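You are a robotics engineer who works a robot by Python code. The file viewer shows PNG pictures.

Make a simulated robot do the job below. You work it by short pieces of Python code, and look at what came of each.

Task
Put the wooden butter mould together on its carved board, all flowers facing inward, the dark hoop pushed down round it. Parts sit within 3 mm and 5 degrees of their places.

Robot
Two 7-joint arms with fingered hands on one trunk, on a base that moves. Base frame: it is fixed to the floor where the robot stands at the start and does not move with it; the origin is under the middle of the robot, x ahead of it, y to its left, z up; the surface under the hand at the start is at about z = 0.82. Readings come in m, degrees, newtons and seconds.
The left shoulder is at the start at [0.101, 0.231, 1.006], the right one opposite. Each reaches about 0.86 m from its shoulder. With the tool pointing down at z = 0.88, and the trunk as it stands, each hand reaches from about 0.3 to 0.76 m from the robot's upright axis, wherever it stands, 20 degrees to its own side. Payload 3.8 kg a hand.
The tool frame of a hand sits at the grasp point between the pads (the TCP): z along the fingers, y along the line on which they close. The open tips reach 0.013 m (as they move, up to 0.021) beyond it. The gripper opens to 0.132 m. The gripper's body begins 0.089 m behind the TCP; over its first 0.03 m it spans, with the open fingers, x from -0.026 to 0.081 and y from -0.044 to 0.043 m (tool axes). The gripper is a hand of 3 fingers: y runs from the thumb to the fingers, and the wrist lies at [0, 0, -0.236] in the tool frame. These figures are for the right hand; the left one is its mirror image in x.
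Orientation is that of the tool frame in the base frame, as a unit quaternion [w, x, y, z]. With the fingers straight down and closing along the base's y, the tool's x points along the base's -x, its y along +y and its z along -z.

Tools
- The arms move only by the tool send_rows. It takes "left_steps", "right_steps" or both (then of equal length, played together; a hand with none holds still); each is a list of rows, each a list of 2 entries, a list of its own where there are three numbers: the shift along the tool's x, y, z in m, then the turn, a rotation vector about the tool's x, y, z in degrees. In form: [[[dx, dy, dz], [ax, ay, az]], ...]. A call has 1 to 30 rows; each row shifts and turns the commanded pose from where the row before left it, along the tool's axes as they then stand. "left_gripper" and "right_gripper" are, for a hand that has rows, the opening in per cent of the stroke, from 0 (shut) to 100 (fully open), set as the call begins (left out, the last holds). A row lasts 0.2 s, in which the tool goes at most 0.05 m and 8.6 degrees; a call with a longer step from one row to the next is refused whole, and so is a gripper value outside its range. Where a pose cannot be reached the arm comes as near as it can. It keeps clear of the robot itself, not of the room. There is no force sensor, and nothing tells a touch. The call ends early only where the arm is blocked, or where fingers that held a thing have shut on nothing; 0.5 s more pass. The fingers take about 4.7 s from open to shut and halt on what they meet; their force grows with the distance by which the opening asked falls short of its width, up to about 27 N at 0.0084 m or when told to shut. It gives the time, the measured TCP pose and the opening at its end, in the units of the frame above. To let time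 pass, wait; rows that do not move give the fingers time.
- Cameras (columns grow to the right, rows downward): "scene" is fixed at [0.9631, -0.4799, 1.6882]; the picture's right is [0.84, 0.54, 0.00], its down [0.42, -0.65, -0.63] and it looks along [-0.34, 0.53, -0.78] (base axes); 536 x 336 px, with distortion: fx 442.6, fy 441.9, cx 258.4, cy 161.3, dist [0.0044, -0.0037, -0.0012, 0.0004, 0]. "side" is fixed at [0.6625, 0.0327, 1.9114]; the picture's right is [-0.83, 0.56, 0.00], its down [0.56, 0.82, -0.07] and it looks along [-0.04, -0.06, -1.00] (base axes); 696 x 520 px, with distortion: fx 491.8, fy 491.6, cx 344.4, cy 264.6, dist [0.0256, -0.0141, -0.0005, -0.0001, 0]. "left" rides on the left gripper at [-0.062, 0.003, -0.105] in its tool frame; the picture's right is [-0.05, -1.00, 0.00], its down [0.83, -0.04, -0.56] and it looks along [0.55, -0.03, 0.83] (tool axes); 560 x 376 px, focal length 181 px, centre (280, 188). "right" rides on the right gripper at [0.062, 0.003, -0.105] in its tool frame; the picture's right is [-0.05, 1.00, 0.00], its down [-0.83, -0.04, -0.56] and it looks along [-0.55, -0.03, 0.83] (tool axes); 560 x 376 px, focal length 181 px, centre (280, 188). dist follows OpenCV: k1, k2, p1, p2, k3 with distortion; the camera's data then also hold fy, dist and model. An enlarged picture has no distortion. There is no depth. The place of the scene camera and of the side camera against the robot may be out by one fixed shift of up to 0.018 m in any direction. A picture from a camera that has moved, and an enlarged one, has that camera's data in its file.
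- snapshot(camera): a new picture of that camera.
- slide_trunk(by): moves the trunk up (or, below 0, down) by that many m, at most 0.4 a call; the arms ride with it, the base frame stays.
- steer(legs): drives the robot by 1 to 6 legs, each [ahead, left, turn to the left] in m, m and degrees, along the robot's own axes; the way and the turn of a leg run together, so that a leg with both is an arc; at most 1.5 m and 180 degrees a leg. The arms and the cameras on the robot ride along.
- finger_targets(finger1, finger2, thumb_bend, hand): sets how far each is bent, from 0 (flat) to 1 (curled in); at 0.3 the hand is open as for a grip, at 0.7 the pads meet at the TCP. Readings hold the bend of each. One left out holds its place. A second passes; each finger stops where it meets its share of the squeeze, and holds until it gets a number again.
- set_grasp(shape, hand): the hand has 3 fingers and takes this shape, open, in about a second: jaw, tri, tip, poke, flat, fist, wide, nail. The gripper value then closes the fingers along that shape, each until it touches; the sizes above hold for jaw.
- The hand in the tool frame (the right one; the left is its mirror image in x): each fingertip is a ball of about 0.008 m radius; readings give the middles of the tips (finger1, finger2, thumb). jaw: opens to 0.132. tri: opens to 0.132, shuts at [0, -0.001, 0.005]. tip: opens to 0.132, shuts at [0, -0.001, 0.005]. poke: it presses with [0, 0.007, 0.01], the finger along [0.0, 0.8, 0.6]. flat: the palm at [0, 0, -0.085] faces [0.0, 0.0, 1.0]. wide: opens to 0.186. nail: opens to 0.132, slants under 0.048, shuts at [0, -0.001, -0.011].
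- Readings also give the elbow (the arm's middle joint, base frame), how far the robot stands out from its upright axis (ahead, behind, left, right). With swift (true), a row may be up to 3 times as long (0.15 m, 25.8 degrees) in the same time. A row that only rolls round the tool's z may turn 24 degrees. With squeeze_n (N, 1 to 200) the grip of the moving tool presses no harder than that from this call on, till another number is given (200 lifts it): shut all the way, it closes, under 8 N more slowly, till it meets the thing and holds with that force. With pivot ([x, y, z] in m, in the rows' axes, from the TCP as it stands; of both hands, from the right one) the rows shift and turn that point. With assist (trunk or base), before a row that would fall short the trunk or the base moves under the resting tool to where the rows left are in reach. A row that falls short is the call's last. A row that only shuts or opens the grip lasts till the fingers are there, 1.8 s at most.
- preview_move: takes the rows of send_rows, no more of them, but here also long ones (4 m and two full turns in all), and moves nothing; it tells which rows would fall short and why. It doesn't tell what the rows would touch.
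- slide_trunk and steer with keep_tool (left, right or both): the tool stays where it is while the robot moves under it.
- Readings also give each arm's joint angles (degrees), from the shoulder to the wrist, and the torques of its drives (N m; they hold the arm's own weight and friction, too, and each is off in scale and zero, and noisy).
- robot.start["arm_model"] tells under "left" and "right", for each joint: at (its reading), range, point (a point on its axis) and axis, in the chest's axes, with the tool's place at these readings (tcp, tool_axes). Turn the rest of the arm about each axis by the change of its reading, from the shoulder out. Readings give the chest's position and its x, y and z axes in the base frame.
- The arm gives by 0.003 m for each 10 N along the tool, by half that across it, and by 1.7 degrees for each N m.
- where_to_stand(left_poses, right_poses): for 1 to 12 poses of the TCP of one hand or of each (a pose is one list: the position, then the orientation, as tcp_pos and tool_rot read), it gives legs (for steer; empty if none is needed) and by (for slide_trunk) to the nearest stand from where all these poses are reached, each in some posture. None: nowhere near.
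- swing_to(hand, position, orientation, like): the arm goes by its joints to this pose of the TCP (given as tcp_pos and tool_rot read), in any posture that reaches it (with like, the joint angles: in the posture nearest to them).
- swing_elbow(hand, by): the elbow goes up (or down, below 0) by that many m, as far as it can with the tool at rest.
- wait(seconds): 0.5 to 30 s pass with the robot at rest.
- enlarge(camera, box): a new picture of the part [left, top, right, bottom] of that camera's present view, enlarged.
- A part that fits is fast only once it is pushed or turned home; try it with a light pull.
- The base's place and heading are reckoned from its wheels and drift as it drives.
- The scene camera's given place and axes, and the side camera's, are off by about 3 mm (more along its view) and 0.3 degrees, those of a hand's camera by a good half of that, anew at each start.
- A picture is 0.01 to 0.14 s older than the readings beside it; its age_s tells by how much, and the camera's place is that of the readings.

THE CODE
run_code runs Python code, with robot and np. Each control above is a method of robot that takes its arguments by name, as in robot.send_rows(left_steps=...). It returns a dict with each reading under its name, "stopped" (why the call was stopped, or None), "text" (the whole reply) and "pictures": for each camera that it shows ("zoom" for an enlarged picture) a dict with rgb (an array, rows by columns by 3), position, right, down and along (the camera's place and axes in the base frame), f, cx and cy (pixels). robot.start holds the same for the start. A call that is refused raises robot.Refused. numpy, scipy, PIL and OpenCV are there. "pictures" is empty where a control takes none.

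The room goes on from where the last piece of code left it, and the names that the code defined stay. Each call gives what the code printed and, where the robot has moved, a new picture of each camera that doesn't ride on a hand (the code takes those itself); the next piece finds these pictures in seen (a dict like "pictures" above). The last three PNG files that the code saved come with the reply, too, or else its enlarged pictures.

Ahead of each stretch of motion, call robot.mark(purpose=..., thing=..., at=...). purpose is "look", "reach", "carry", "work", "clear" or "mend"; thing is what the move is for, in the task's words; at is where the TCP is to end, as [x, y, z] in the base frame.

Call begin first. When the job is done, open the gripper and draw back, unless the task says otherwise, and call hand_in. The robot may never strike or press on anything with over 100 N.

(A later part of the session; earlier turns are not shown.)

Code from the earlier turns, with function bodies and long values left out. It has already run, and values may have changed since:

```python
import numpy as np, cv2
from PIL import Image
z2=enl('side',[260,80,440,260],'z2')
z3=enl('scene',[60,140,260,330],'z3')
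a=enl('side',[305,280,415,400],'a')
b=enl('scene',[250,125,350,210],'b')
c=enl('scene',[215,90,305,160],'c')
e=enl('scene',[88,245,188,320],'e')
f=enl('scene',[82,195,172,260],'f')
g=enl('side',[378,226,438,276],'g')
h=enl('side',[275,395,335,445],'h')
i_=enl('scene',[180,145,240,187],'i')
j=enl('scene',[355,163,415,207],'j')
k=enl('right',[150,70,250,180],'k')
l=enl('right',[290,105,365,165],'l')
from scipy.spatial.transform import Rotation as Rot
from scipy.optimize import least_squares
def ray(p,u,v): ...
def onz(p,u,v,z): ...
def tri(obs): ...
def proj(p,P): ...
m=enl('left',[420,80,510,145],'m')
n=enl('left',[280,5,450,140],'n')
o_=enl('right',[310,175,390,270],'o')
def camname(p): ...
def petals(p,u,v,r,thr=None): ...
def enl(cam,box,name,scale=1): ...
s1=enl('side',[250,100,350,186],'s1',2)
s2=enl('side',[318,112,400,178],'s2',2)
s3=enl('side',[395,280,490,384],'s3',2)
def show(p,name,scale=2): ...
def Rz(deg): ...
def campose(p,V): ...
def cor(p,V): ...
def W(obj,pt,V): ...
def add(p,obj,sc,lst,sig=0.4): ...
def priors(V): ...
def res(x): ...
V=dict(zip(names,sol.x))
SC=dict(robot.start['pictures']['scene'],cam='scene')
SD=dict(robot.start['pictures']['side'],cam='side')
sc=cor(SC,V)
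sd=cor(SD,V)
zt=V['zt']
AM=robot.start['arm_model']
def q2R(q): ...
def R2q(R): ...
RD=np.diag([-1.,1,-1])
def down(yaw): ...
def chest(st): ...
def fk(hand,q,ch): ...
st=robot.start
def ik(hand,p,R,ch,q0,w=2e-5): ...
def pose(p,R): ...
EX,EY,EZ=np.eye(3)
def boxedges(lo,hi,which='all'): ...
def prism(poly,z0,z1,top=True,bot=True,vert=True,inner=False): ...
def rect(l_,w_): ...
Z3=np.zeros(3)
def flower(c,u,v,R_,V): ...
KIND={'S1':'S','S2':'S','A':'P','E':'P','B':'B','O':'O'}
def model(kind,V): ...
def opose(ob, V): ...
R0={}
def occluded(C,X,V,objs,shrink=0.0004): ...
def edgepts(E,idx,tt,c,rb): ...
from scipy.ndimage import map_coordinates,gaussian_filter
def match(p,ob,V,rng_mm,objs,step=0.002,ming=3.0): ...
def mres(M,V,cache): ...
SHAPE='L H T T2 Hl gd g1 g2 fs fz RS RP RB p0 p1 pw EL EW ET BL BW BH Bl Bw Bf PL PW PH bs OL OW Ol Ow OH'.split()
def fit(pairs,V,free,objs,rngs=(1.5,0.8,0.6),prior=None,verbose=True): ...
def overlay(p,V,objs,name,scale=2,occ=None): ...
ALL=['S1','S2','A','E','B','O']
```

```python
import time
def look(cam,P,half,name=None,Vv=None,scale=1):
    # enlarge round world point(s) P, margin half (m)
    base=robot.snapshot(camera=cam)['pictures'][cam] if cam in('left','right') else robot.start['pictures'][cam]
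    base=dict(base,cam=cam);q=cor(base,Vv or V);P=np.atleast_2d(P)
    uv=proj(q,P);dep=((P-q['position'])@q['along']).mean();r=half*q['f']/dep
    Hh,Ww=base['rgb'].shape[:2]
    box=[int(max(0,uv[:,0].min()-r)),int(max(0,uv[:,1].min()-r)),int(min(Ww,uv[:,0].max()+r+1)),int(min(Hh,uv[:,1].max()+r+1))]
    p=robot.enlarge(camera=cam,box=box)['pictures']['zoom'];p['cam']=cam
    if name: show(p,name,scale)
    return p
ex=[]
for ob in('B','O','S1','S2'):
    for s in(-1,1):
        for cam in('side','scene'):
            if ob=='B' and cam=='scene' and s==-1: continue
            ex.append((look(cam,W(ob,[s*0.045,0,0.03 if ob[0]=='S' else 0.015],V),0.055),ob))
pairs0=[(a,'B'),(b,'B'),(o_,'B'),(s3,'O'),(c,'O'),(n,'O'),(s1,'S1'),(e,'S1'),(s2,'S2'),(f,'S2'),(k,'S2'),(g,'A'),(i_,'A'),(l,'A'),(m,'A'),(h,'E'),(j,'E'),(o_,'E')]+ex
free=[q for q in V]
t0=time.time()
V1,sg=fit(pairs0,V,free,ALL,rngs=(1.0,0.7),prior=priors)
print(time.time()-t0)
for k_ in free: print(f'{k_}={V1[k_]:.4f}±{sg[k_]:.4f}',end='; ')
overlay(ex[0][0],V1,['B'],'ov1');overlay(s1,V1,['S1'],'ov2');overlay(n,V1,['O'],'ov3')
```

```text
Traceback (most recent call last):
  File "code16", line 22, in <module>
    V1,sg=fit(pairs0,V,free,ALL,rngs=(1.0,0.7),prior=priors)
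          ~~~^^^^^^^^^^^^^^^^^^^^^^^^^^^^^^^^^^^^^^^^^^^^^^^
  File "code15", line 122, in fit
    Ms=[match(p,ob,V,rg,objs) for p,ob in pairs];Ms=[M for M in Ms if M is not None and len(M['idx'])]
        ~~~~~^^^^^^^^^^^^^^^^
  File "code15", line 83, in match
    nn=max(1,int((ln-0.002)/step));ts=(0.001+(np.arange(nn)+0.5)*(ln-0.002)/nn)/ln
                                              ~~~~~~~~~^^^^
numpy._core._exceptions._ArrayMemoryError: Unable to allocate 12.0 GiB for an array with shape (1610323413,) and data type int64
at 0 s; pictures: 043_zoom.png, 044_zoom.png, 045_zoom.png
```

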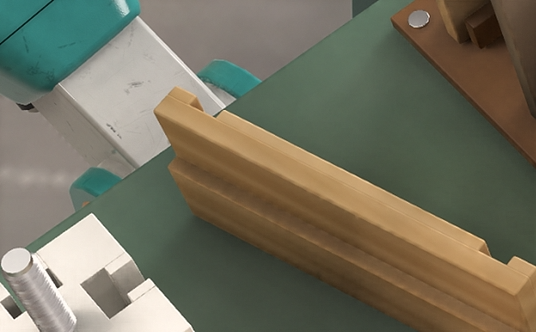

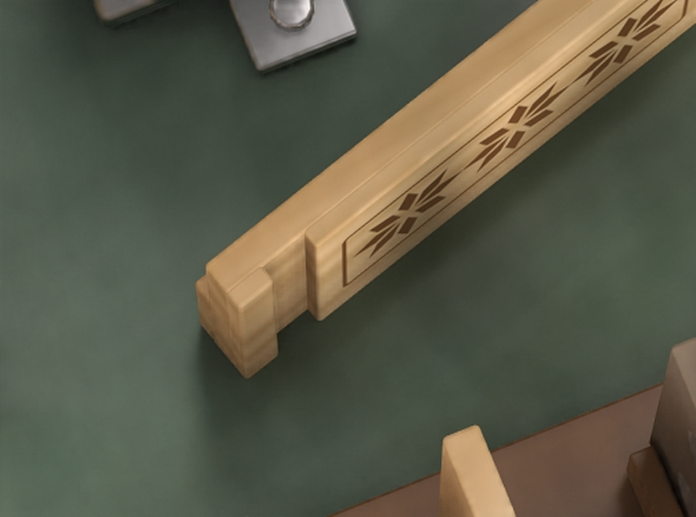

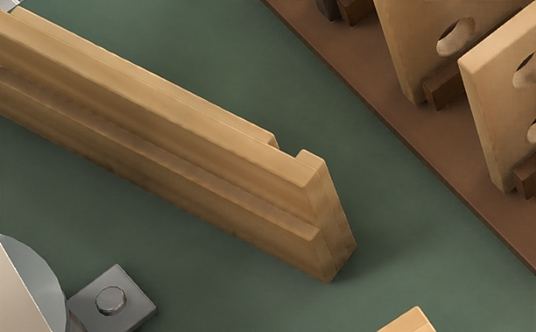

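```python
V0=dict(V)
def pri0(U): return priors(U)+[(U[s]-V0[s])/(0.05 if s in('p0','p1','pw') else 0.001) for s in SHAPE]+[(U['rb']-0.0006)/0.0005]
free=[q for q in V if q!='Bf']
t0=time.time()
V1,sg=fit(pairs0,V,free,ALL,rngs=(1.0,0.7),prior=pri0)
print(time.time()-t0)
for k_ in free: print(f'{k_}={V1[k_]:.4f}±{sg[k_]:.4f}',end='; ')
overlay(ex[0][0],V1,['B'],'ov1');overlay(s1,V1,['S1'],'ov2');overlay(n,V1,['O'],'ov3')
```

```text
side/B:n812 med0.02  scene/B:n870 med0.15  right/B:n755 med0.16  side/O:n747 med0.09  scene/O:n760 med0.14  left/O:n664 med0.11  side/S1:n421 med0.10  scene/S1:n479 med0.10  side/S2:n471 med0.10  scene/S2:n388 med0.10  right/S2:n477 med0.12  side/A:n212 med0.06  scene/A:n221 med0.07  right/A:n221 med0.07  left/A:n186 med0.10  side/E:n218 med0.08  scene/E:n221 med0.16  right/E:n186 med0.18  side/B:n429 med0.06  side/B:n387 med0.05  scene/B:n536 med0.10  side/O:n388 med0.07  scene/O:n476 med0.14  side/O:n406 med0.07  scene/O:n436 med0.09  side/S1:n244 med0.06  scene/S1:n342 med0.02  side/S1:n217 med0.12  scene/S1:n333 med0.09  side/S2:n342 med0.11  scene/S2:n298 med0.08  side/S2:n360 med0.14  scene/S2:n319 med0.09
9.291778087615967
zt=0.8217±0.0013; L=0.1494±0.0003; H=0.0592±0.0001; T=0.0120±0.0000; T2=0.0169±0.0001; Hl=0.0303±0.0002; gd=0.0040±0.0001; g1=0.0542±0.0001; g2=0.0654±0.0001; fs=0.0300±0.0001; fz=0.0318±0.0001; S1x=0.5813±0.0012; S1y=-0.3010±0.0012; S1a=-109.3110±0.0744; S2x=0.4613±0.0011; S2y=-0.2084±0.0011; S2a=4.5905±0.0741; Bx=0.6973±0.0011; By=0.1349±0.0010; Ba=84.3407±0.0736; BL=0.1756±0.0003; BW=0.1197±0.0002; BH=0.0194±0.0001; Bl=0.1509±0.0003; Bw=0.0949±0.0002; PL=0.1087±0.0002; PW=0.0591±0.0001; PH=0.0195±0.0001; bs=0.0230±0.0001; Ox=0.5382±0.0011; Oy=0.2182±0.0009; Oa=72.9216±0.0736; OL=0.1706±0.0003; OW=0.1050±0.0002; Ol=0.1509±0.0003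; Ow=0.0851±0.0002; OH=0.0155±0.0001; Ax=0.5014±0.0011; Ay=0.0310±0.0010; Aa=76.6233±0.0910; Ex=0.8896±0.0013; Ey=0.2065±0.0011; Ea=-22.4670±0.1087; EL=0.0668±0.0001; EW=0.0598±0.0001; ET=0.0094±0.0001; side0=0.0007±0.0016; side1=0.0011±0.0015; side2=0.0032±0.0024; side3=0.0220±0.0274; side4=-0.1201±0.0337; side5=0.0163±0.0721; scene0=-0.0004±0.0015; scene1=0.0003±0.0017; scene2=-0.0049±0.0024; scene3=-0.2073±0.0150; scene4=-0.0708±0.0480; scene5=0.2022±0.0565; left0=0.0017±0.0010; left1=0.0005±0.0011; left2=0.0006±0.0012; left3=0.0036±0.0897; left4=-0.1336±0.0584; left5=-0.0460±0.0687; right0=0.0016±0.0010; right1=0.0002±0.0011; right2=0.0006±0.0012; right3=0.1385±0.0261; right4=-0.0072±0.0493; right5=-0.1497±0.0627; sh0=0.0079±0.0020; sh1=0.0081±0.0019; sh2=-0.0023±0.0027; RP=0.0151±0.0004; RS=0.0151±0.0004; RB=0.0195±0.0005; p0=0.1617±0.0455; p1=0.6002±0.0346; pw=0.1827±0.0156; rb=0.0006±0.0001;
at 0 s; pictures: ov1.png, ov2.png, ov3.png
```

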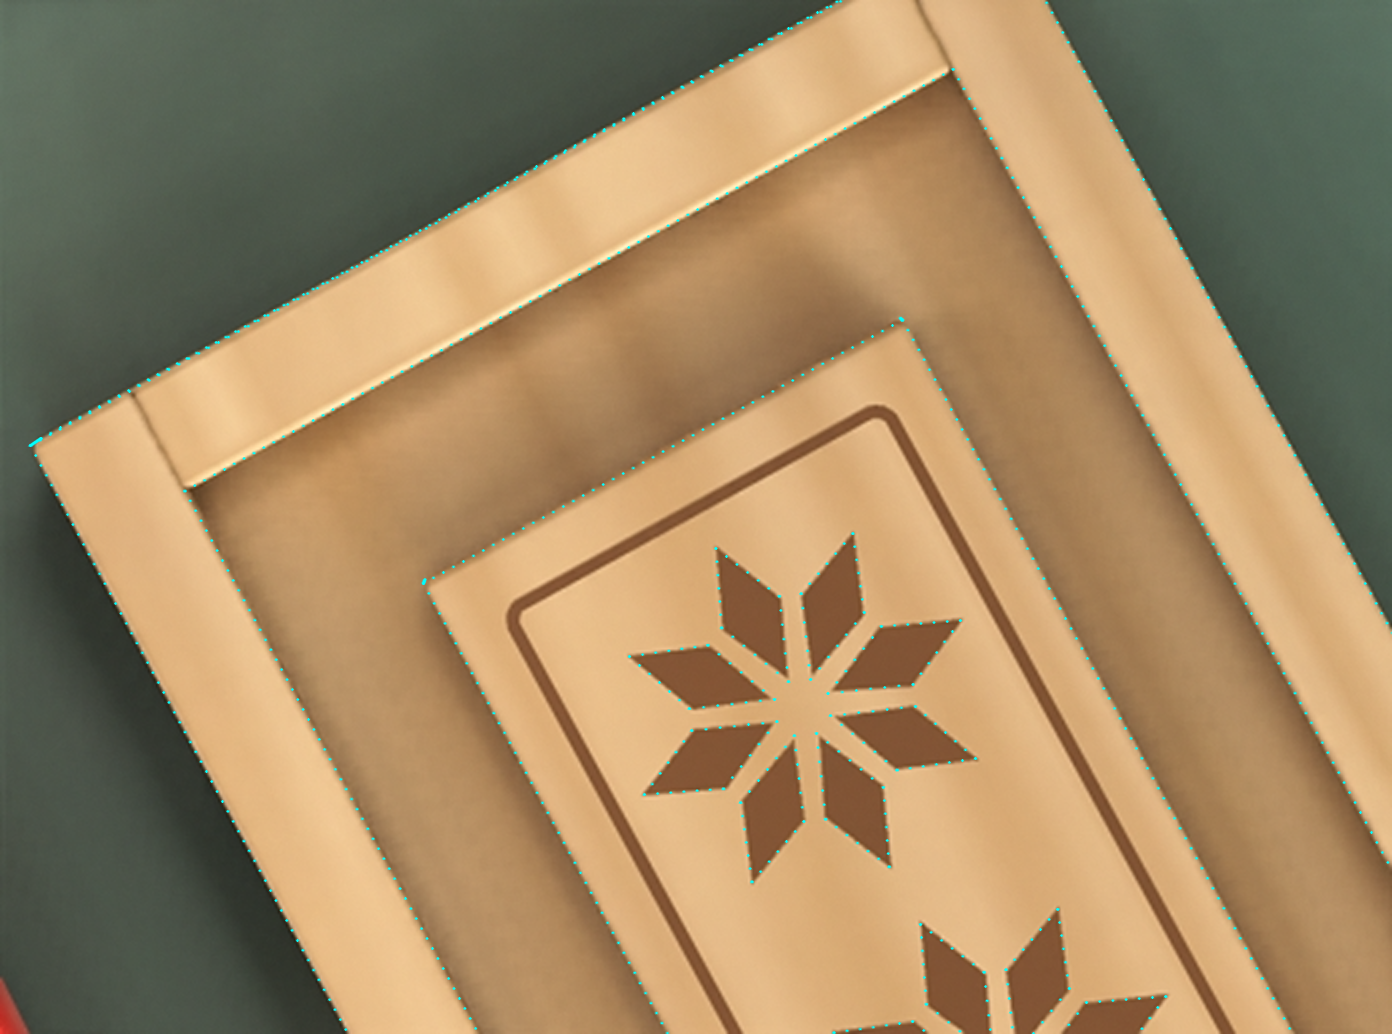

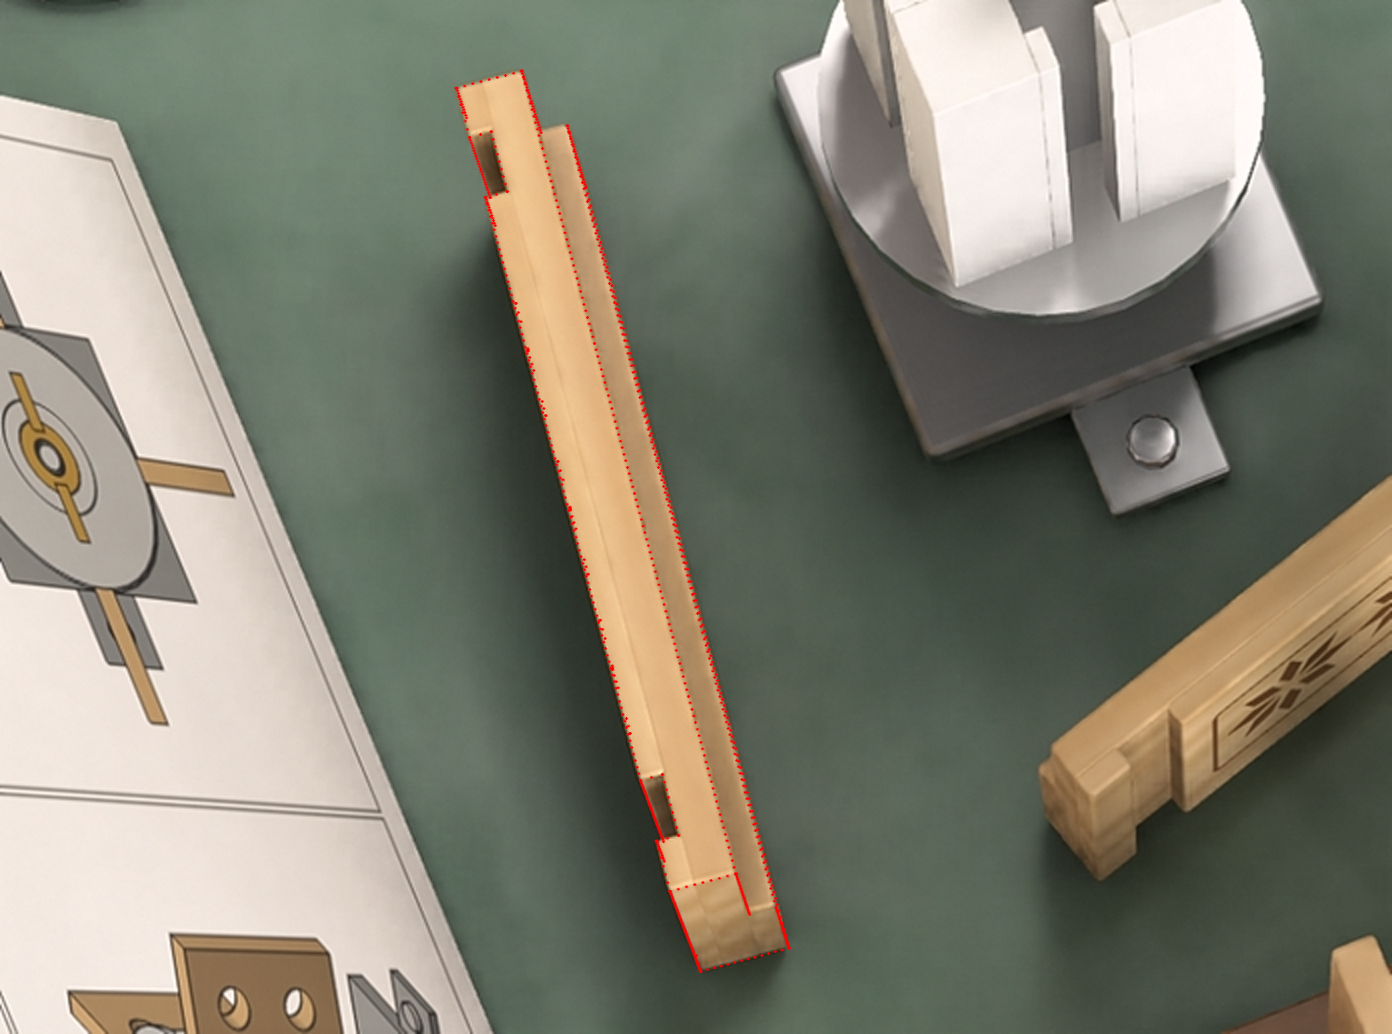

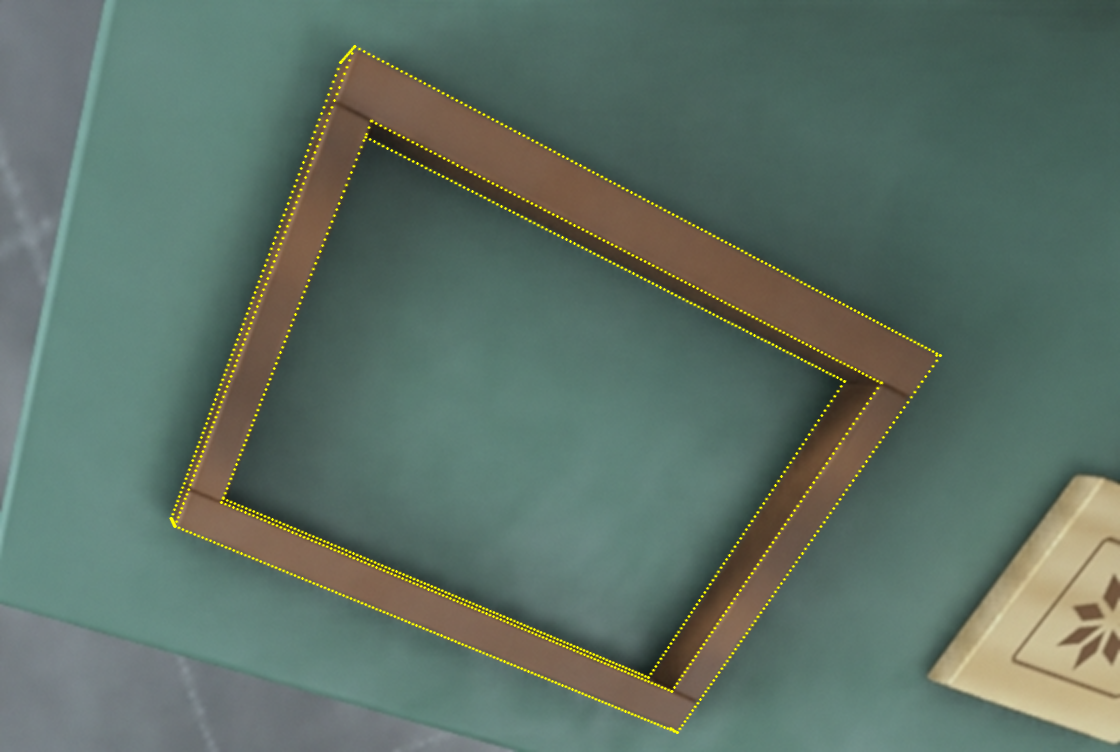

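```python
def cor(p,V):
    pos,Rm=campose(p,V);q=dict(p);q.update(position=pos,right=Rm[:,0],down=Rm[:,1],along=Rm[:,2],cx=p['cx']+V.get('du',0),cy=p['cy']+V.get('dv',0));return q
_flower=flower
def flower(c,u,v,R_,V):
    nn=EY if v[2]>0.5 else EZ
    return _flower(c+nn*V.get('dec',0),u,v,R_,V)
SHAPE+=['dec'];V1.update(du=-0.3,dv=-0.3,dec=0.0001);V0=dict(V1)
free=[q for q in V1 if q!='Bf']
V2,sg=fit(pairs0,V1,free,ALL,rngs=(0.7,0.6),prior=pri0)
for k_ in free: print(f'{k_}={V2[k_]:.5f}',end='; ')
```

```text
side/B:n812 med0.12  scene/B:n868 med0.13  right/B:n755 med0.15  side/O:n738 med0.10  scene/O:n760 med0.14  left/O:n680 med0.13  side/S1:n477 med0.10  scene/S1:n479 med0.02  side/S2:n493 med0.07  scene/S2:n388 med0.10  right/S2:n477 med0.12  side/A:n212 med0.04  scene/A:n221 med0.08  right/A:n221 med0.05  left/A:n186 med0.06  side/E:n218 med0.04  scene/E:n221 med0.07  right/E:n185 med0.16  side/B:n429 med0.07  side/B:n387 med0.06  scene/B:n535 med0.08  side/O:n413 med0.05  scene/O:n476 med0.09  side/O:n405 med0.05  scene/O:n436 med0.08  side/S1:n266 med0.08  scene/S1:n342 med0.06  side/S1:n250 med0.12  scene/S1:n334 med0.08  side/S2:n336 med0.07  scene/S2:n299 med0.09  side/S2:n357 med0.07  scene/S2:n319 med0.08
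zt=0.82172; L=0.14949; H=0.05919; T=0.01183; T2=0.01685; Hl=0.03041; gd=0.00396; g1=0.05426; g2=0.06555; fs=0.02995; fz=0.03290; S1x=0.58132; S1y=-0.30172; S1a=-109.30812; S2x=0.46112; S2y=-0.20910; S2a=4.61777; Bx=0.69739; By=0.13477; Ba=84.36103; BL=0.17569; BW=0.11973; BH=0.01918; Bl=0.15110; Bw=0.09519; PL=0.10878; PW=0.05920; PH=0.01908; bs=0.02298; Ox=0.53809; Oy=0.21809; Oa=72.92483; OL=0.17069; OW=0.10501; Ol=0.15108; Ow=0.08522; OH=0.01536; Ax=0.50120; Ay=0.03064; Aa=76.62663; Ex=0.88974; Ey=0.20636; Ea=-22.45440; EL=0.06682; EW=0.05980; ET=0.00911; side0=0.00080; side1=0.00140; side2=0.00318; side3=0.06644; side4=-0.13132; side5=0.00741; scene0=-0.00062; scene1=0.00040; scene2=-0.00548; scene3=-0.22821; scene4=-0.08917; scene5=0.18853; left0=0.00119; left1=0.00026; left2=0.00075; left3=0.01200; left4=-0.08781; left5=0.01162; right0=0.00114; right1=0.00021; right2=0.00023; right3=0.16805; right4=-0.02375; right5=-0.17366; sh0=0.00815; sh1=0.00816; sh2=-0.00149; RP=0.01509; RS=0.01510; RB=0.01948; p0=0.16234; p1=0.60110; pw=0.18174; rb=0.00038; du=-0.34877; dv=-0.37562; dec=0.00057;
at 0 s; pictures: none, as the robot has not moved
```

```python
V=dict(V2);zt=V['zt'];sd=cor(SD,V);sc=cor(SC,V)
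print('hub top',tri([(cor(z2,V),281,8),(cor(z3,V),116,159)]))
print('paddle',tri([(cor(z2,V),490,231),(cor(z3,V),218,62)]),tri([(cor(z2,V),231,334),(cor(z3,V),319,160)]))
def chest_at(x,y,h):
    cp,cR=chest(robot.start);return np.array([x,y,0])+Rz(h)@cp,Rz(h)@cR
tg={'right':[('S2',[0.461,-0.215,0.872],4.6),('S2up',[0.461,-0.215,0.99],4.6),('S1',[0.575,-0.30,0.872],70.7),('far',[0.733,0.131,0.885],84.4),('farup',[0.733,0.131,0.93],84.4),('end1',[0.691,0.075,0.96],-5.6)],
    'left':[('E',[0.89,0.206,0.843],67.5),('Eup',[0.88,0.206,0.90],67.5),('O',[0.538,0.218,0.84],73),('Ob',[0.697,0.135,0.92],84.4),('end2',[0.703,0.195,0.96],-5.6)]}
tg['right'].append(('A',[0.501,0.031,0.843],-13.4))
for bx,by,bh in[(0.17,0.05,0),(0.2,0.05,0),(0.2,0.1,0),(0.19,0.1,-6),(0.2,0.13,-10),(0.21,0.12,0),(0.22,0.08,5)]:
    ch=chest_at(bx,by,bh);out=[]
    for hd in tg:
        sh=ch[0]+ch[1]@np.array(AM[hd]['point'][1])
        for nm,p,yaw in tg[hd]:
            q,er=ik(hd,np.array(p),down(yaw),ch,np.array(robot.start[hd+'_joint angles']))
            out.append(f"{nm}:{q[3]:.0f}"+('!' if er>0.001 else ''))
    print(bx,by,bh,' '.join(out))
```

```text
hub top (array([ 0.4693, -0.3166,  0.9887]), [1.38, 1.38])
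paddle (array([ 0.4184, -0.1294,  0.9098]), [1.32, 1.32]) (array([ 0.6133, -0.1722,  0.908 ]), [0.89, 0.89])
0.17 0.05 0 S2:144 S2up:135 S1:125 far:59 farup:54 end1:75 A:129 E:11! Eup:11! O:137 Ob:92 end2:90
0.2 0.05 0 S2:144! S2up:139 S1:130 far:69 farup:64 end1:83 A:133 E:44 Eup:44 O:143 Ob:99 end2:98
0.2 0.1 0 S2:144! S2up:137 S1:126 far:78 farup:74 end1:90 A:140 E:38 Eup:38 O:139 Ob:94 end2:94
0.19 0.1 -6 S2:144 S2up:133 S1:120 far:66 farup:61 end1:80 A:133 E:49 Eup:48 O:143 Ob:98 end2:98
0.2 0.13 -10 S2:144 S2up:130 S1:116 far:68 farup:64 end1:81 A:135 E:59 Eup:58 O:144 Ob:101 end2:102
0.21 0.12 0 S2:144! S2up:136 S1:125 far:84 farup:80 end1:95 A:144 E:42 Eup:41 O:139 Ob:94 end2:95
0.22 0.08 5 S2:144! S2up:141 S1:133 far:87 farup:83 end1:97 A:144 E:39 Eup:39 O:140 Ob:95 end2:95
at 0 s; pictures: none, as the robot has not moved
```

```python
from scipy.spatial.transform import Slerp
ST=dict(robot.start)
def meas(hd): return np.array(ST[hd+'_tcp_pos']),q2R(ST[hd+'_tool_rot'])
CMD={hd:meas(hd) for hd in('left','right')}
def dense(start,wps,blend):
    # polyline through the waypoints, corners rounded; returns dense poses
    P=np.array([start[0]]+[w[0] for w in wps],float);Rs=Rot.from_matrix([start[1]]+[w[1] for w in wps])
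    ln=np.array([max(np.linalg.norm(P[q+1]-P[q]),(Rs[q].inv()*Rs[q+1]).magnitude()*0.3,1e-6) for q in range(len(P)-1)])
    s=np.r_[0,np.cumsum(ln)];ss=np.linspace(0,s[-1],400);sl=Slerp(s,Rs)
    X=[];Q=[]
    for u in ss:
        hw=min(blend,u,s[-1]-u);us=np.clip(u+np.linspace(-hw,hw,9),0,s[-1])
        X.append([np.interp(us,s,P[:,q]).mean() for q in range(3)]);Q.append(sl(us).mean())
    return np.array(X),Rot.concatenate(Q)
def plan(hd,wps,v=0.035,w=7.0,blend=0.04,n=None,ease=True):
    X,Q=dense(CMD[hd],wps,blend)
    c=np.r_[0,np.cumsum(np.maximum(np.linalg.norm(np.diff(X,axis=0),axis=1)/v,np.degrees((Q[:-1].inv()*Q[1:]).magnitude())/w)+1e-9)]
    def prof(N): 
        q=np.arange(N);return np.minimum(1,np.minimum((q+1)/2.5,(N-q)/3.5)) if ease else np.ones(N)
    N=1
    while prof(N).sum()<c[-1]: N+=1
    N=max(N,n or 0);u=np.cumsum(prof(N));u=np.clip(u/u[-1]*c[-1],0,c[-1])
    Xs=np.stack([np.interp(u,c,X[:,q]) for q in range(3)],1);Rs=Slerp(c,Q)(u).as_matrix()
    return list(zip(Xs,Rs))
def torows(start,poses):
    rows=[];p,R=start
    for p2,R2 in poses:
        rows.append([[float(x) for x in R.T@(p2-p)],[float(x) for x in np.degrees(Rot.from_matrix(R.T@R2).as_rotvec())]]);p,R=p2,R2
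    return rows
def report(hds):
    for hd in hds:
        p,R=meas(hd)
        print(hd,'t',ST['time'],'pos',p,'err mm',(p-CMD[hd][0])*1000,'rot err',np.round(np.degrees(Rot.from_matrix(R@CMD[hd][1].T).as_rotvec()),2),'w',ST[hd+'_width'])
        print('   q',ST[hd+'_joint angles'],'elbow',ST[hd+'_elbow'],'tq',ST[hd+'_joint torques']);print('   tips',ST[hd+'_fingertips'],'chest',ST['chest position'])
def go(left=None,right=None,lg=None,rg=None,preview=False,n=None,squeeze=None,**kw):
    W_={hd:w for hd,w in(('left',left),('right',right)) if w is not None}
    N=max([len(plan(hd,w,n=n,**kw)) for hd,w in W_.items()])
    PL={hd:plan(hd,w,n=N,**kw) for hd,w in W_.items()}
    if preview:
        idx=np.unique(np.round(np.linspace(0,N-1,min(N,30))).astype(int))
        r=robot.preview_move(**{hd+'_steps':torows(CMD[hd],[PL[hd][q] for q in idx]) for hd in PL});print(N,'rows:',r['text']);return PL
    for q in range(0,N,30):
        args={hd+'_steps':torows(CMD[hd],PL[hd][q:q+30]) for hd in PL}
        if q==0:
            if lg is not None: args['left_gripper']=lg
            if rg is not None: args['right_gripper']=rg
            if squeeze: args['squeeze_n']=squeeze
        r=robot.send_rows(**args);ST.update(r)
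        for hd in PL: CMD[hd]=PL[hd][q:q+30][-1]
        if r['stopped']: print('STOPPED',r['stopped']);print(r['text']);break
    report(PL);return r
print('hub corners',[onz(cor(s1,V),u/2,v/2,0.95) for u,v in[(935,112),(1058,62)]], tri([(cor(s1,V),935/2,112/2),(cor(f,V),257/2,470/2)]))
gS2=W('S2',[0,-0.006,0.0523],V);RS2=down(V['S2a']);print(gS2)
go(right=[(gS2+[0,0.01,0.12],RS2),(gS2+[0,0,0.04],RS2)],preview=True);
```

```text
hub corners [array([ 0.5013, -0.2961,  0.95  ]), array([ 0.4798, -0.2916,  0.95  ])] (array([ 0.5018, -0.2954,  0.9512]), [0.33, 0.33])
[ 0.4616 -0.2151  0.874 ]
10 rows: every row is in reach
right fingertips at the last pose, as now bent (base frame): [[0.444, -0.142, 0.909], [0.468, -0.14, 0.909], [0.468, -0.289, 0.91]]
at 0 s; pictures: scene, side
```

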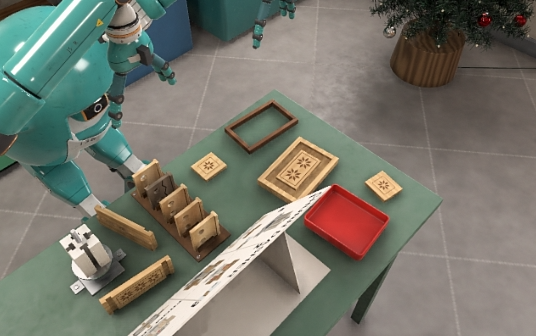

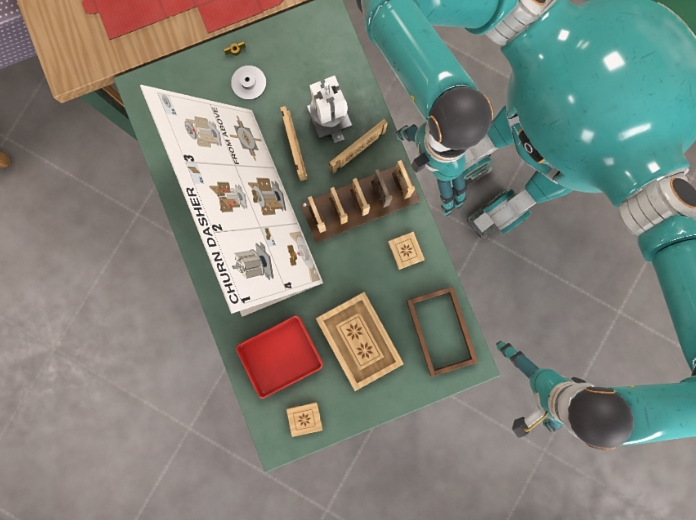

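```python
robot.mark(purpose='reach',thing='long side of the butter mould',at=[float(x) for x in gS2])
go(right=[(gS2+[0,0.012,0.12],RS2),(gS2+[0,0,0.04],RS2)],rg=28,n=18)
def snap(cam,name=None,scale=2):
    p=robot.snapshot(camera=cam)['pictures'][cam];p['cam']=cam
    if name: show(p,name,scale)
    return p
r1=snap('right');overlay(r1,V,ALL,'r1')
r1z=look('right',W('S2',[0,0,0.04],V),0.08);overlay(r1z,V,ALL,'r1z')
x1=look('scene',CMD['right'][0],0.09,'x1',scale=2)
```

```text
right t 4.0 pos [ 0.4625 -0.2134  0.9162] err mm [0.8973 1.6786 2.179 ] rot err [ 0.24 -0.22 -0.03] w 0.0359
   q [131.3, 81.8, -72.8, 113.9, 111.7, -98.2, -30.8] elbow [0.3079, -0.4644, 1.0955] tq [11.5, 2.85, 5.4, -0.88, 0.21, 0.16, -0.03]
   tips [[0.0123, 0.0257, 0.005], [-0.0124, 0.0263, 0.0045], [0.0007, -0.0282, 0.0034]] chest [0.0564, 0.0002, 0.9913]
at 4 s; pictures: scene, side, r1.png, r1z.png, x1.png
```

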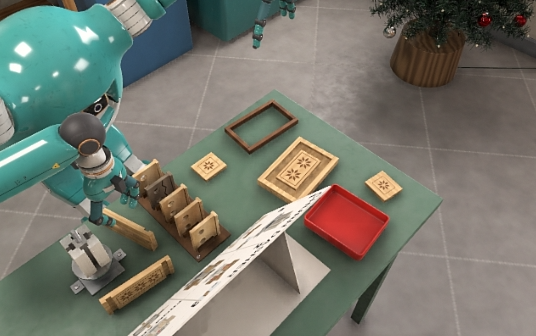

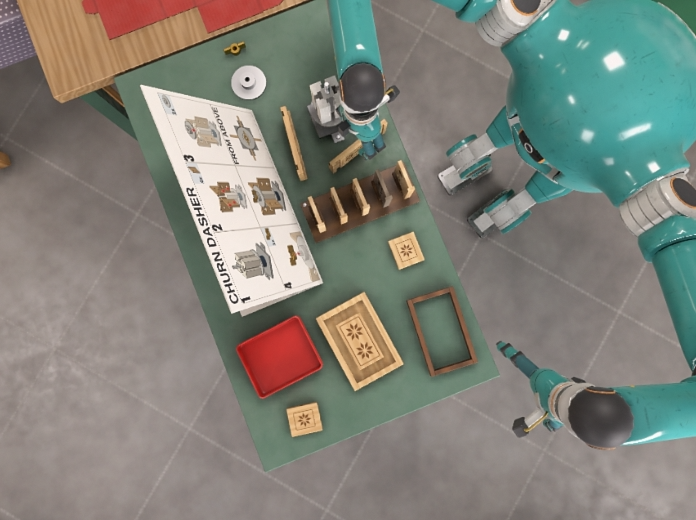

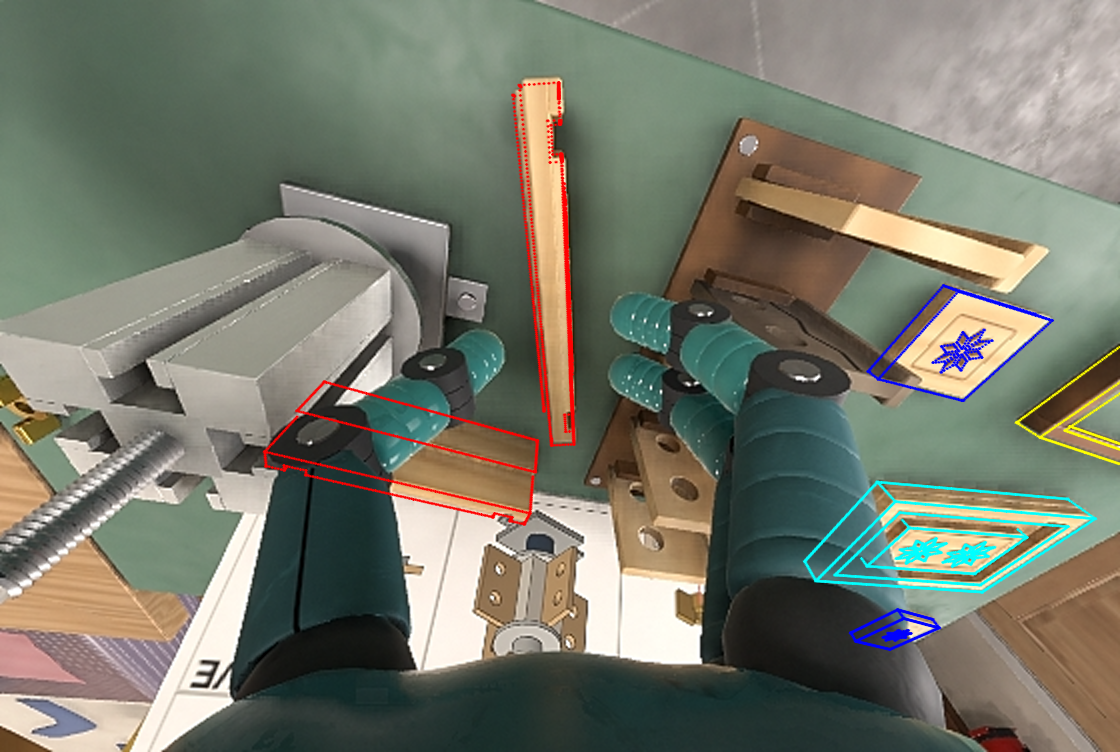

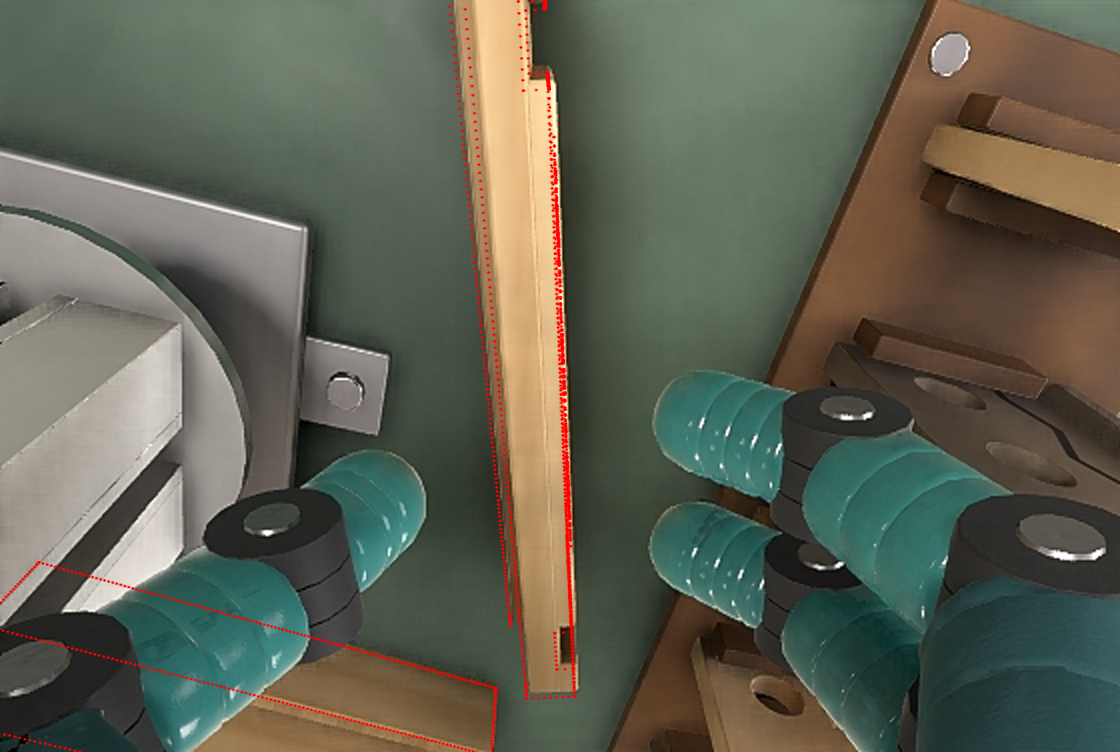

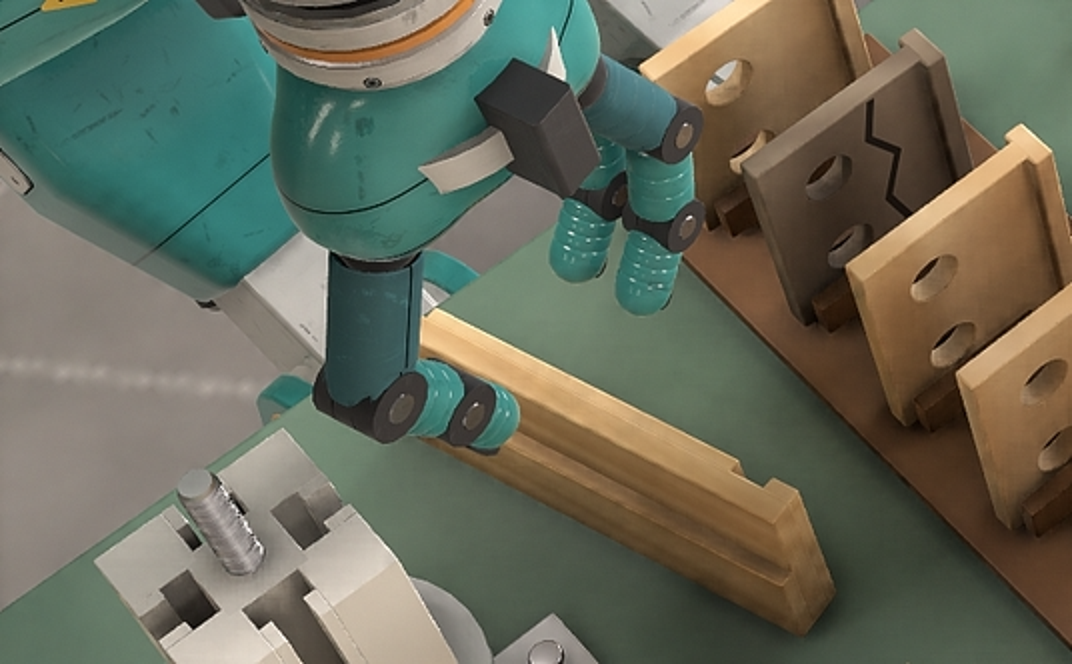

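```python
rr=robot.snapshot(camera='right');print(rr.keys(),rr['text'])
def camtool(p,hd):
    t,R=meas(hd);return (np.array(p['position'])-t)@R,R.T@np.stack([p['right'],p['down'],p['along']],1)
print(camtool(r1z,'right'));print(camtool(rr['pictures']['right'],'right'))
def onplane(p,u,v,P0_,nrm):
    o,dd=ray(p,u,v);return o+dd*((P0_-o)@nrm)/(dd@nrm)
t,R=meas('right')
for nm,u,v,x in[('th',377,500,0),('f1',705,422,0.012),('f2',696,548,-0.012),('f1dip',847,408,0.023),('f1pip',1060,535,0.025),('thdip',272,519,0.012),('thpip',25,665,0.013)]:
    print(nm,(onplane(r1z,u/2,v/2,t+R[:,0]*x,R[:,0])-t)@R,(onplane(cor(r1z,V),u/2-.5,v/2-.5,t+R[:,0]*x,R[:,0])-t)@R)
def handmask(p,dil=5):
    hsv=cv2.cvtColor(p['rgb'],cv2.COLOR_RGB2HSV).astype(int)
    mk=(hsv[...,0]>80)&(hsv[...,0]<108)&(hsv[...,1]>(125 if p['cam']=='left' else 90))
    mk=cv2.morphologyEx(mk.astype(np.uint8),cv2.MORPH_OPEN,np.ones((3,3)))
    p['mask']=cv2.dilate(mk,np.ones((2*dil+1,2*dil+1)))>0;return p
r1a=look('right',W('A',[0,0,0.01],V),0.09);r1b=look('right',W('S2',[-0.06,0,0.06],V),0.03)
fr=[f'right{q}' for q in range(6)]
U,sg=fit([(handmask(r1z),'S2'),(r1b,'S2'),(handmask(r1a),'A'),(r1z,'S1')],V,fr,ALL,rngs=(2,1.2,0.6))
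print({q:(round(U[q],4),round(V[q],4),round(sg[q],4)) for q in fr})
print('cam shift in world mm',(campose(r1z,U)[0]-campose(r1z,V)[0])*1000)
overlay(r1z,U,ALL,'r1z');overlay(r1b,U,ALL,'r1b');overlay(r1a,U,ALL,'r1a')
```

```text
dict_keys(['stopped', 'text', 'taken', 'pictures']) taken
(array([ 0.0627,  0.0031, -0.1044]), array([[-0.053 , -0.8314, -0.5532],
       [ 0.9986, -0.0446, -0.0288],
       [-0.0007, -0.5539,  0.8326]]))
(array([ 0.0627,  0.0031, -0.1044]), array([[-0.053 , -0.8314, -0.5532],
       [ 0.9986, -0.0446, -0.0288],
       [-0.0007, -0.5539,  0.8326]]))
th [-0.     -0.0279  0.0071] [-0.     -0.0269  0.0072]
f1 [0.012  0.0249 0.0052] [0.012  0.0259 0.0056]
f2 [-0.012   0.025   0.0066] [-0.012   0.0261  0.007 ]
f1dip [ 0.023   0.0376 -0.0166] [ 0.023   0.0386 -0.0163]
f1pip [ 0.025   0.0447 -0.0489] [ 0.025   0.0457 -0.0487]
thdip [ 0.012  -0.0351 -0.018 ] [ 0.012  -0.0339 -0.0181]
thpip [ 0.013  -0.0514 -0.0461] [ 0.013  -0.05   -0.0463]
right/S2:n297 med0.11  right/S2:n91 med0.10  right/A:n206 med0.14  right/S1:n76 med0.13
{'right0': (np.float64(-0.0003), np.float64(0.0011), np.float64(0.0001)), 'right1': (np.float64(0.001), np.float64(0.0002), np.float64(0.0005)), 'right2': (np.float64(0.0009), np.float64(0.0002), np.float64(0.0001)), 'right3': (np.float64(0.0826), np.float64(0.1681), np.float64(0.1106)), 'right4': (np.float64(0.1896), np.float64(-0.0237), np.float64(0.0321)), 'right5': (np.float64(-0.1107), np.float64(-0.1737), np.float64(0.0183))}
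cam shift in world mm [ 1.1014 -1.441  -0.1262]
at 4 s; pictures: r1z.png, r1b.png, r1a.png
```

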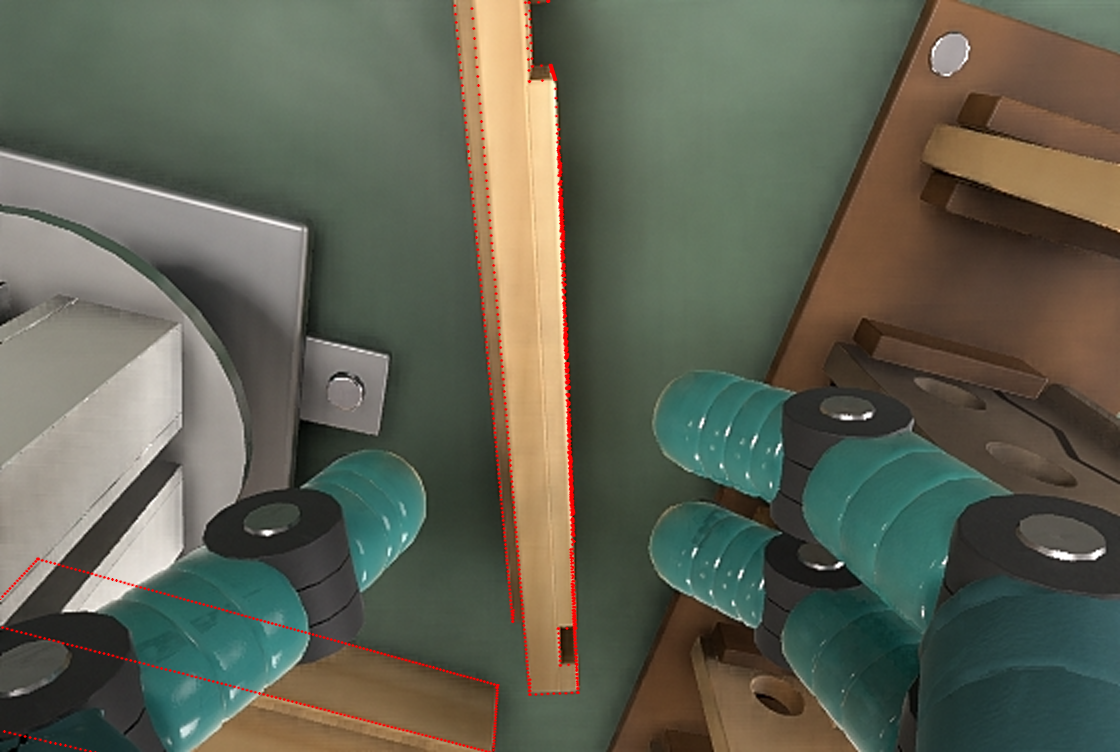

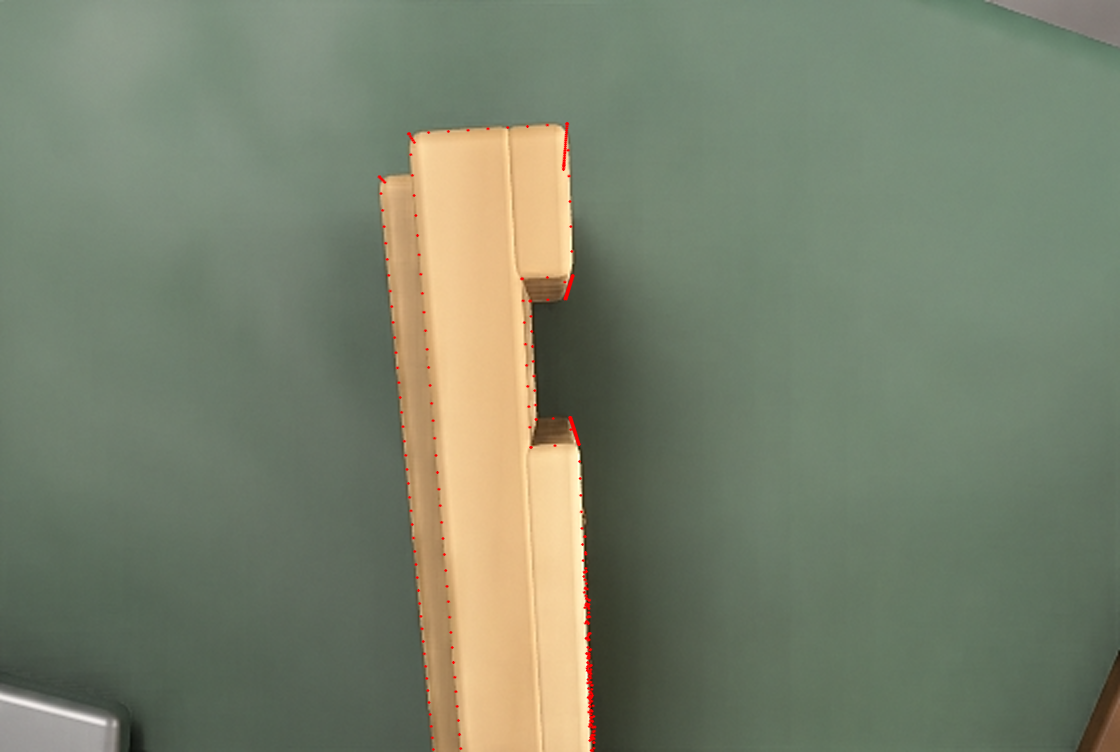

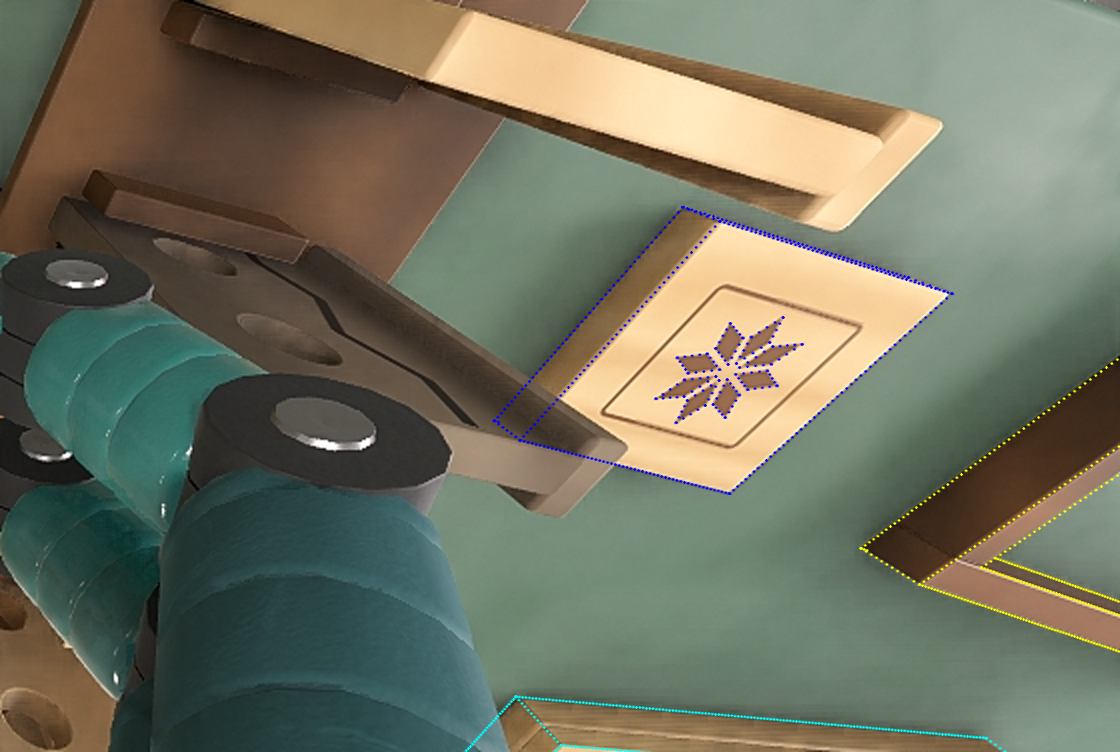

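```python
def grip(hd,val,squeeze=None,rows=1):
    args={hd+'_steps':[[[0,0,0],[0,0,0]]]*rows,hd+'_gripper':val}
    if squeeze: args['squeeze_n']=squeeze
    r=robot.send_rows(**args);ST.update(r)
    if r['stopped']: print('STOPPED',r['stopped'])
    report([hd]);return r
go(right=[(gS2+[-0.001,0,-0.001],RS2)],rg=19,v=0.02)
r=grip('right',0,15);print(r['text'])
r2=look('right',CMD['right'][0],0.06,'r2',scale=2)
x1=look('scene',CMD['right'][0],0.09);overlay(x1,V,['S2'],'x1')
```

```text
right t 5.1 pos [ 0.4607 -0.2145  0.8737] err mm [0.0973 0.5786 0.679 ] rot err [ 0.24 -0.22 -0.15] w 0.0254
   q [128.2, 82.6, -76.0, 117.3, 108.2, -92.8, -30.3] elbow [0.3069, -0.4703, 1.0874] tq [11.82, 2.25, 5.76, -0.97, 0.24, 0.18, -0.02]
   tips [[0.012, 0.0185, 0.0043], [-0.0115, 0.0191, 0.0045], [0.0009, -0.0219, 0.0037]] chest [0.0565, 0.0002, 0.9907]
right t 6.6 pos [ 0.4605 -0.2144  0.8737] err mm [-0.1027  0.6786  0.679 ] rot err [ 0.24 -0.22 -0.03] w 0.0093
   q [128.2, 82.6, -76.0, 117.3, 108.2, -92.8, -30.3] elbow [0.3069, -0.4703, 1.0874] tq [11.98, 2.93, 5.74, -0.85, 0.2, 0.12, -0.02]
   tips [[0.0119, 0.0127, 0.0051], [-0.0119, 0.0127, 0.0043], [0.0003, -0.0111, 0.0028]] chest [0.0565, 0.0002, 0.9907]
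time: 6.6
left_tcp_pos: [0.4926, 0.3401, 1.0472]
left_tool_rot: [0.0, -0.001, 1.0, 0.0]
left_width: 0.132
left_shape: jaw
left_bend: [0.3, 0.3, 0.3]
left_fingertips: [[-0.0119, 0.075, 0.0052], [0.0116, 0.0744, 0.0048], [0.0008, -0.0751, 0.0038]]
left_joint angles: [153.6, 87.3, -86.9, 86.8, -65.8, 115.2, -53.7]
left_joint torques: [15.35, -2.2, 4.84, -0.89, -0.02, 0.0, -0.06]
left_elbow: [0.2647, 0.475, 1.146]
right_tcp_pos: [0.4605, -0.2144, 0.8737]
right_tool_rot: [0.002, -0.04, 0.999, 0.002]
right_width: 0.0093
right_shape: jaw
right_bend: [0.67, 0.67, 0.68]
right_fingertips: [[0.0119, 0.0127, 0.0051], [-0.0119, 0.0127, 0.0043], [0.0003, -0.0111, 0.0028]]
right_joint angles: [128.2, 82.6, -76.0, 117.3, 108.2, -92.8, -30.3]
right_joint torques: [11.98, 2.93, 5.74, -0.85, 0.2, 0.12, -0.02]
right_elbow: [0.3069, -0.4703, 1.0874]
right joints allow a turn about the tool's z of: [200.0, -140.0]
trunk travel left (down, up): [-0.289, 0.193]
robot x, y, heading: [-0.0001, 0.0004, -0.0]
stands out: [0.58, 0.292, 0.544, 0.538]
chest position: [0.0565, 0.0002, 0.9907]
chest axes: [[0.8368, 0.0, -0.5475], [0.0, 1.0, 0.0], [0.5475, 0.0, 0.8368]]
at 7 s; pictures: scene, side, r2.png, x1.png
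```

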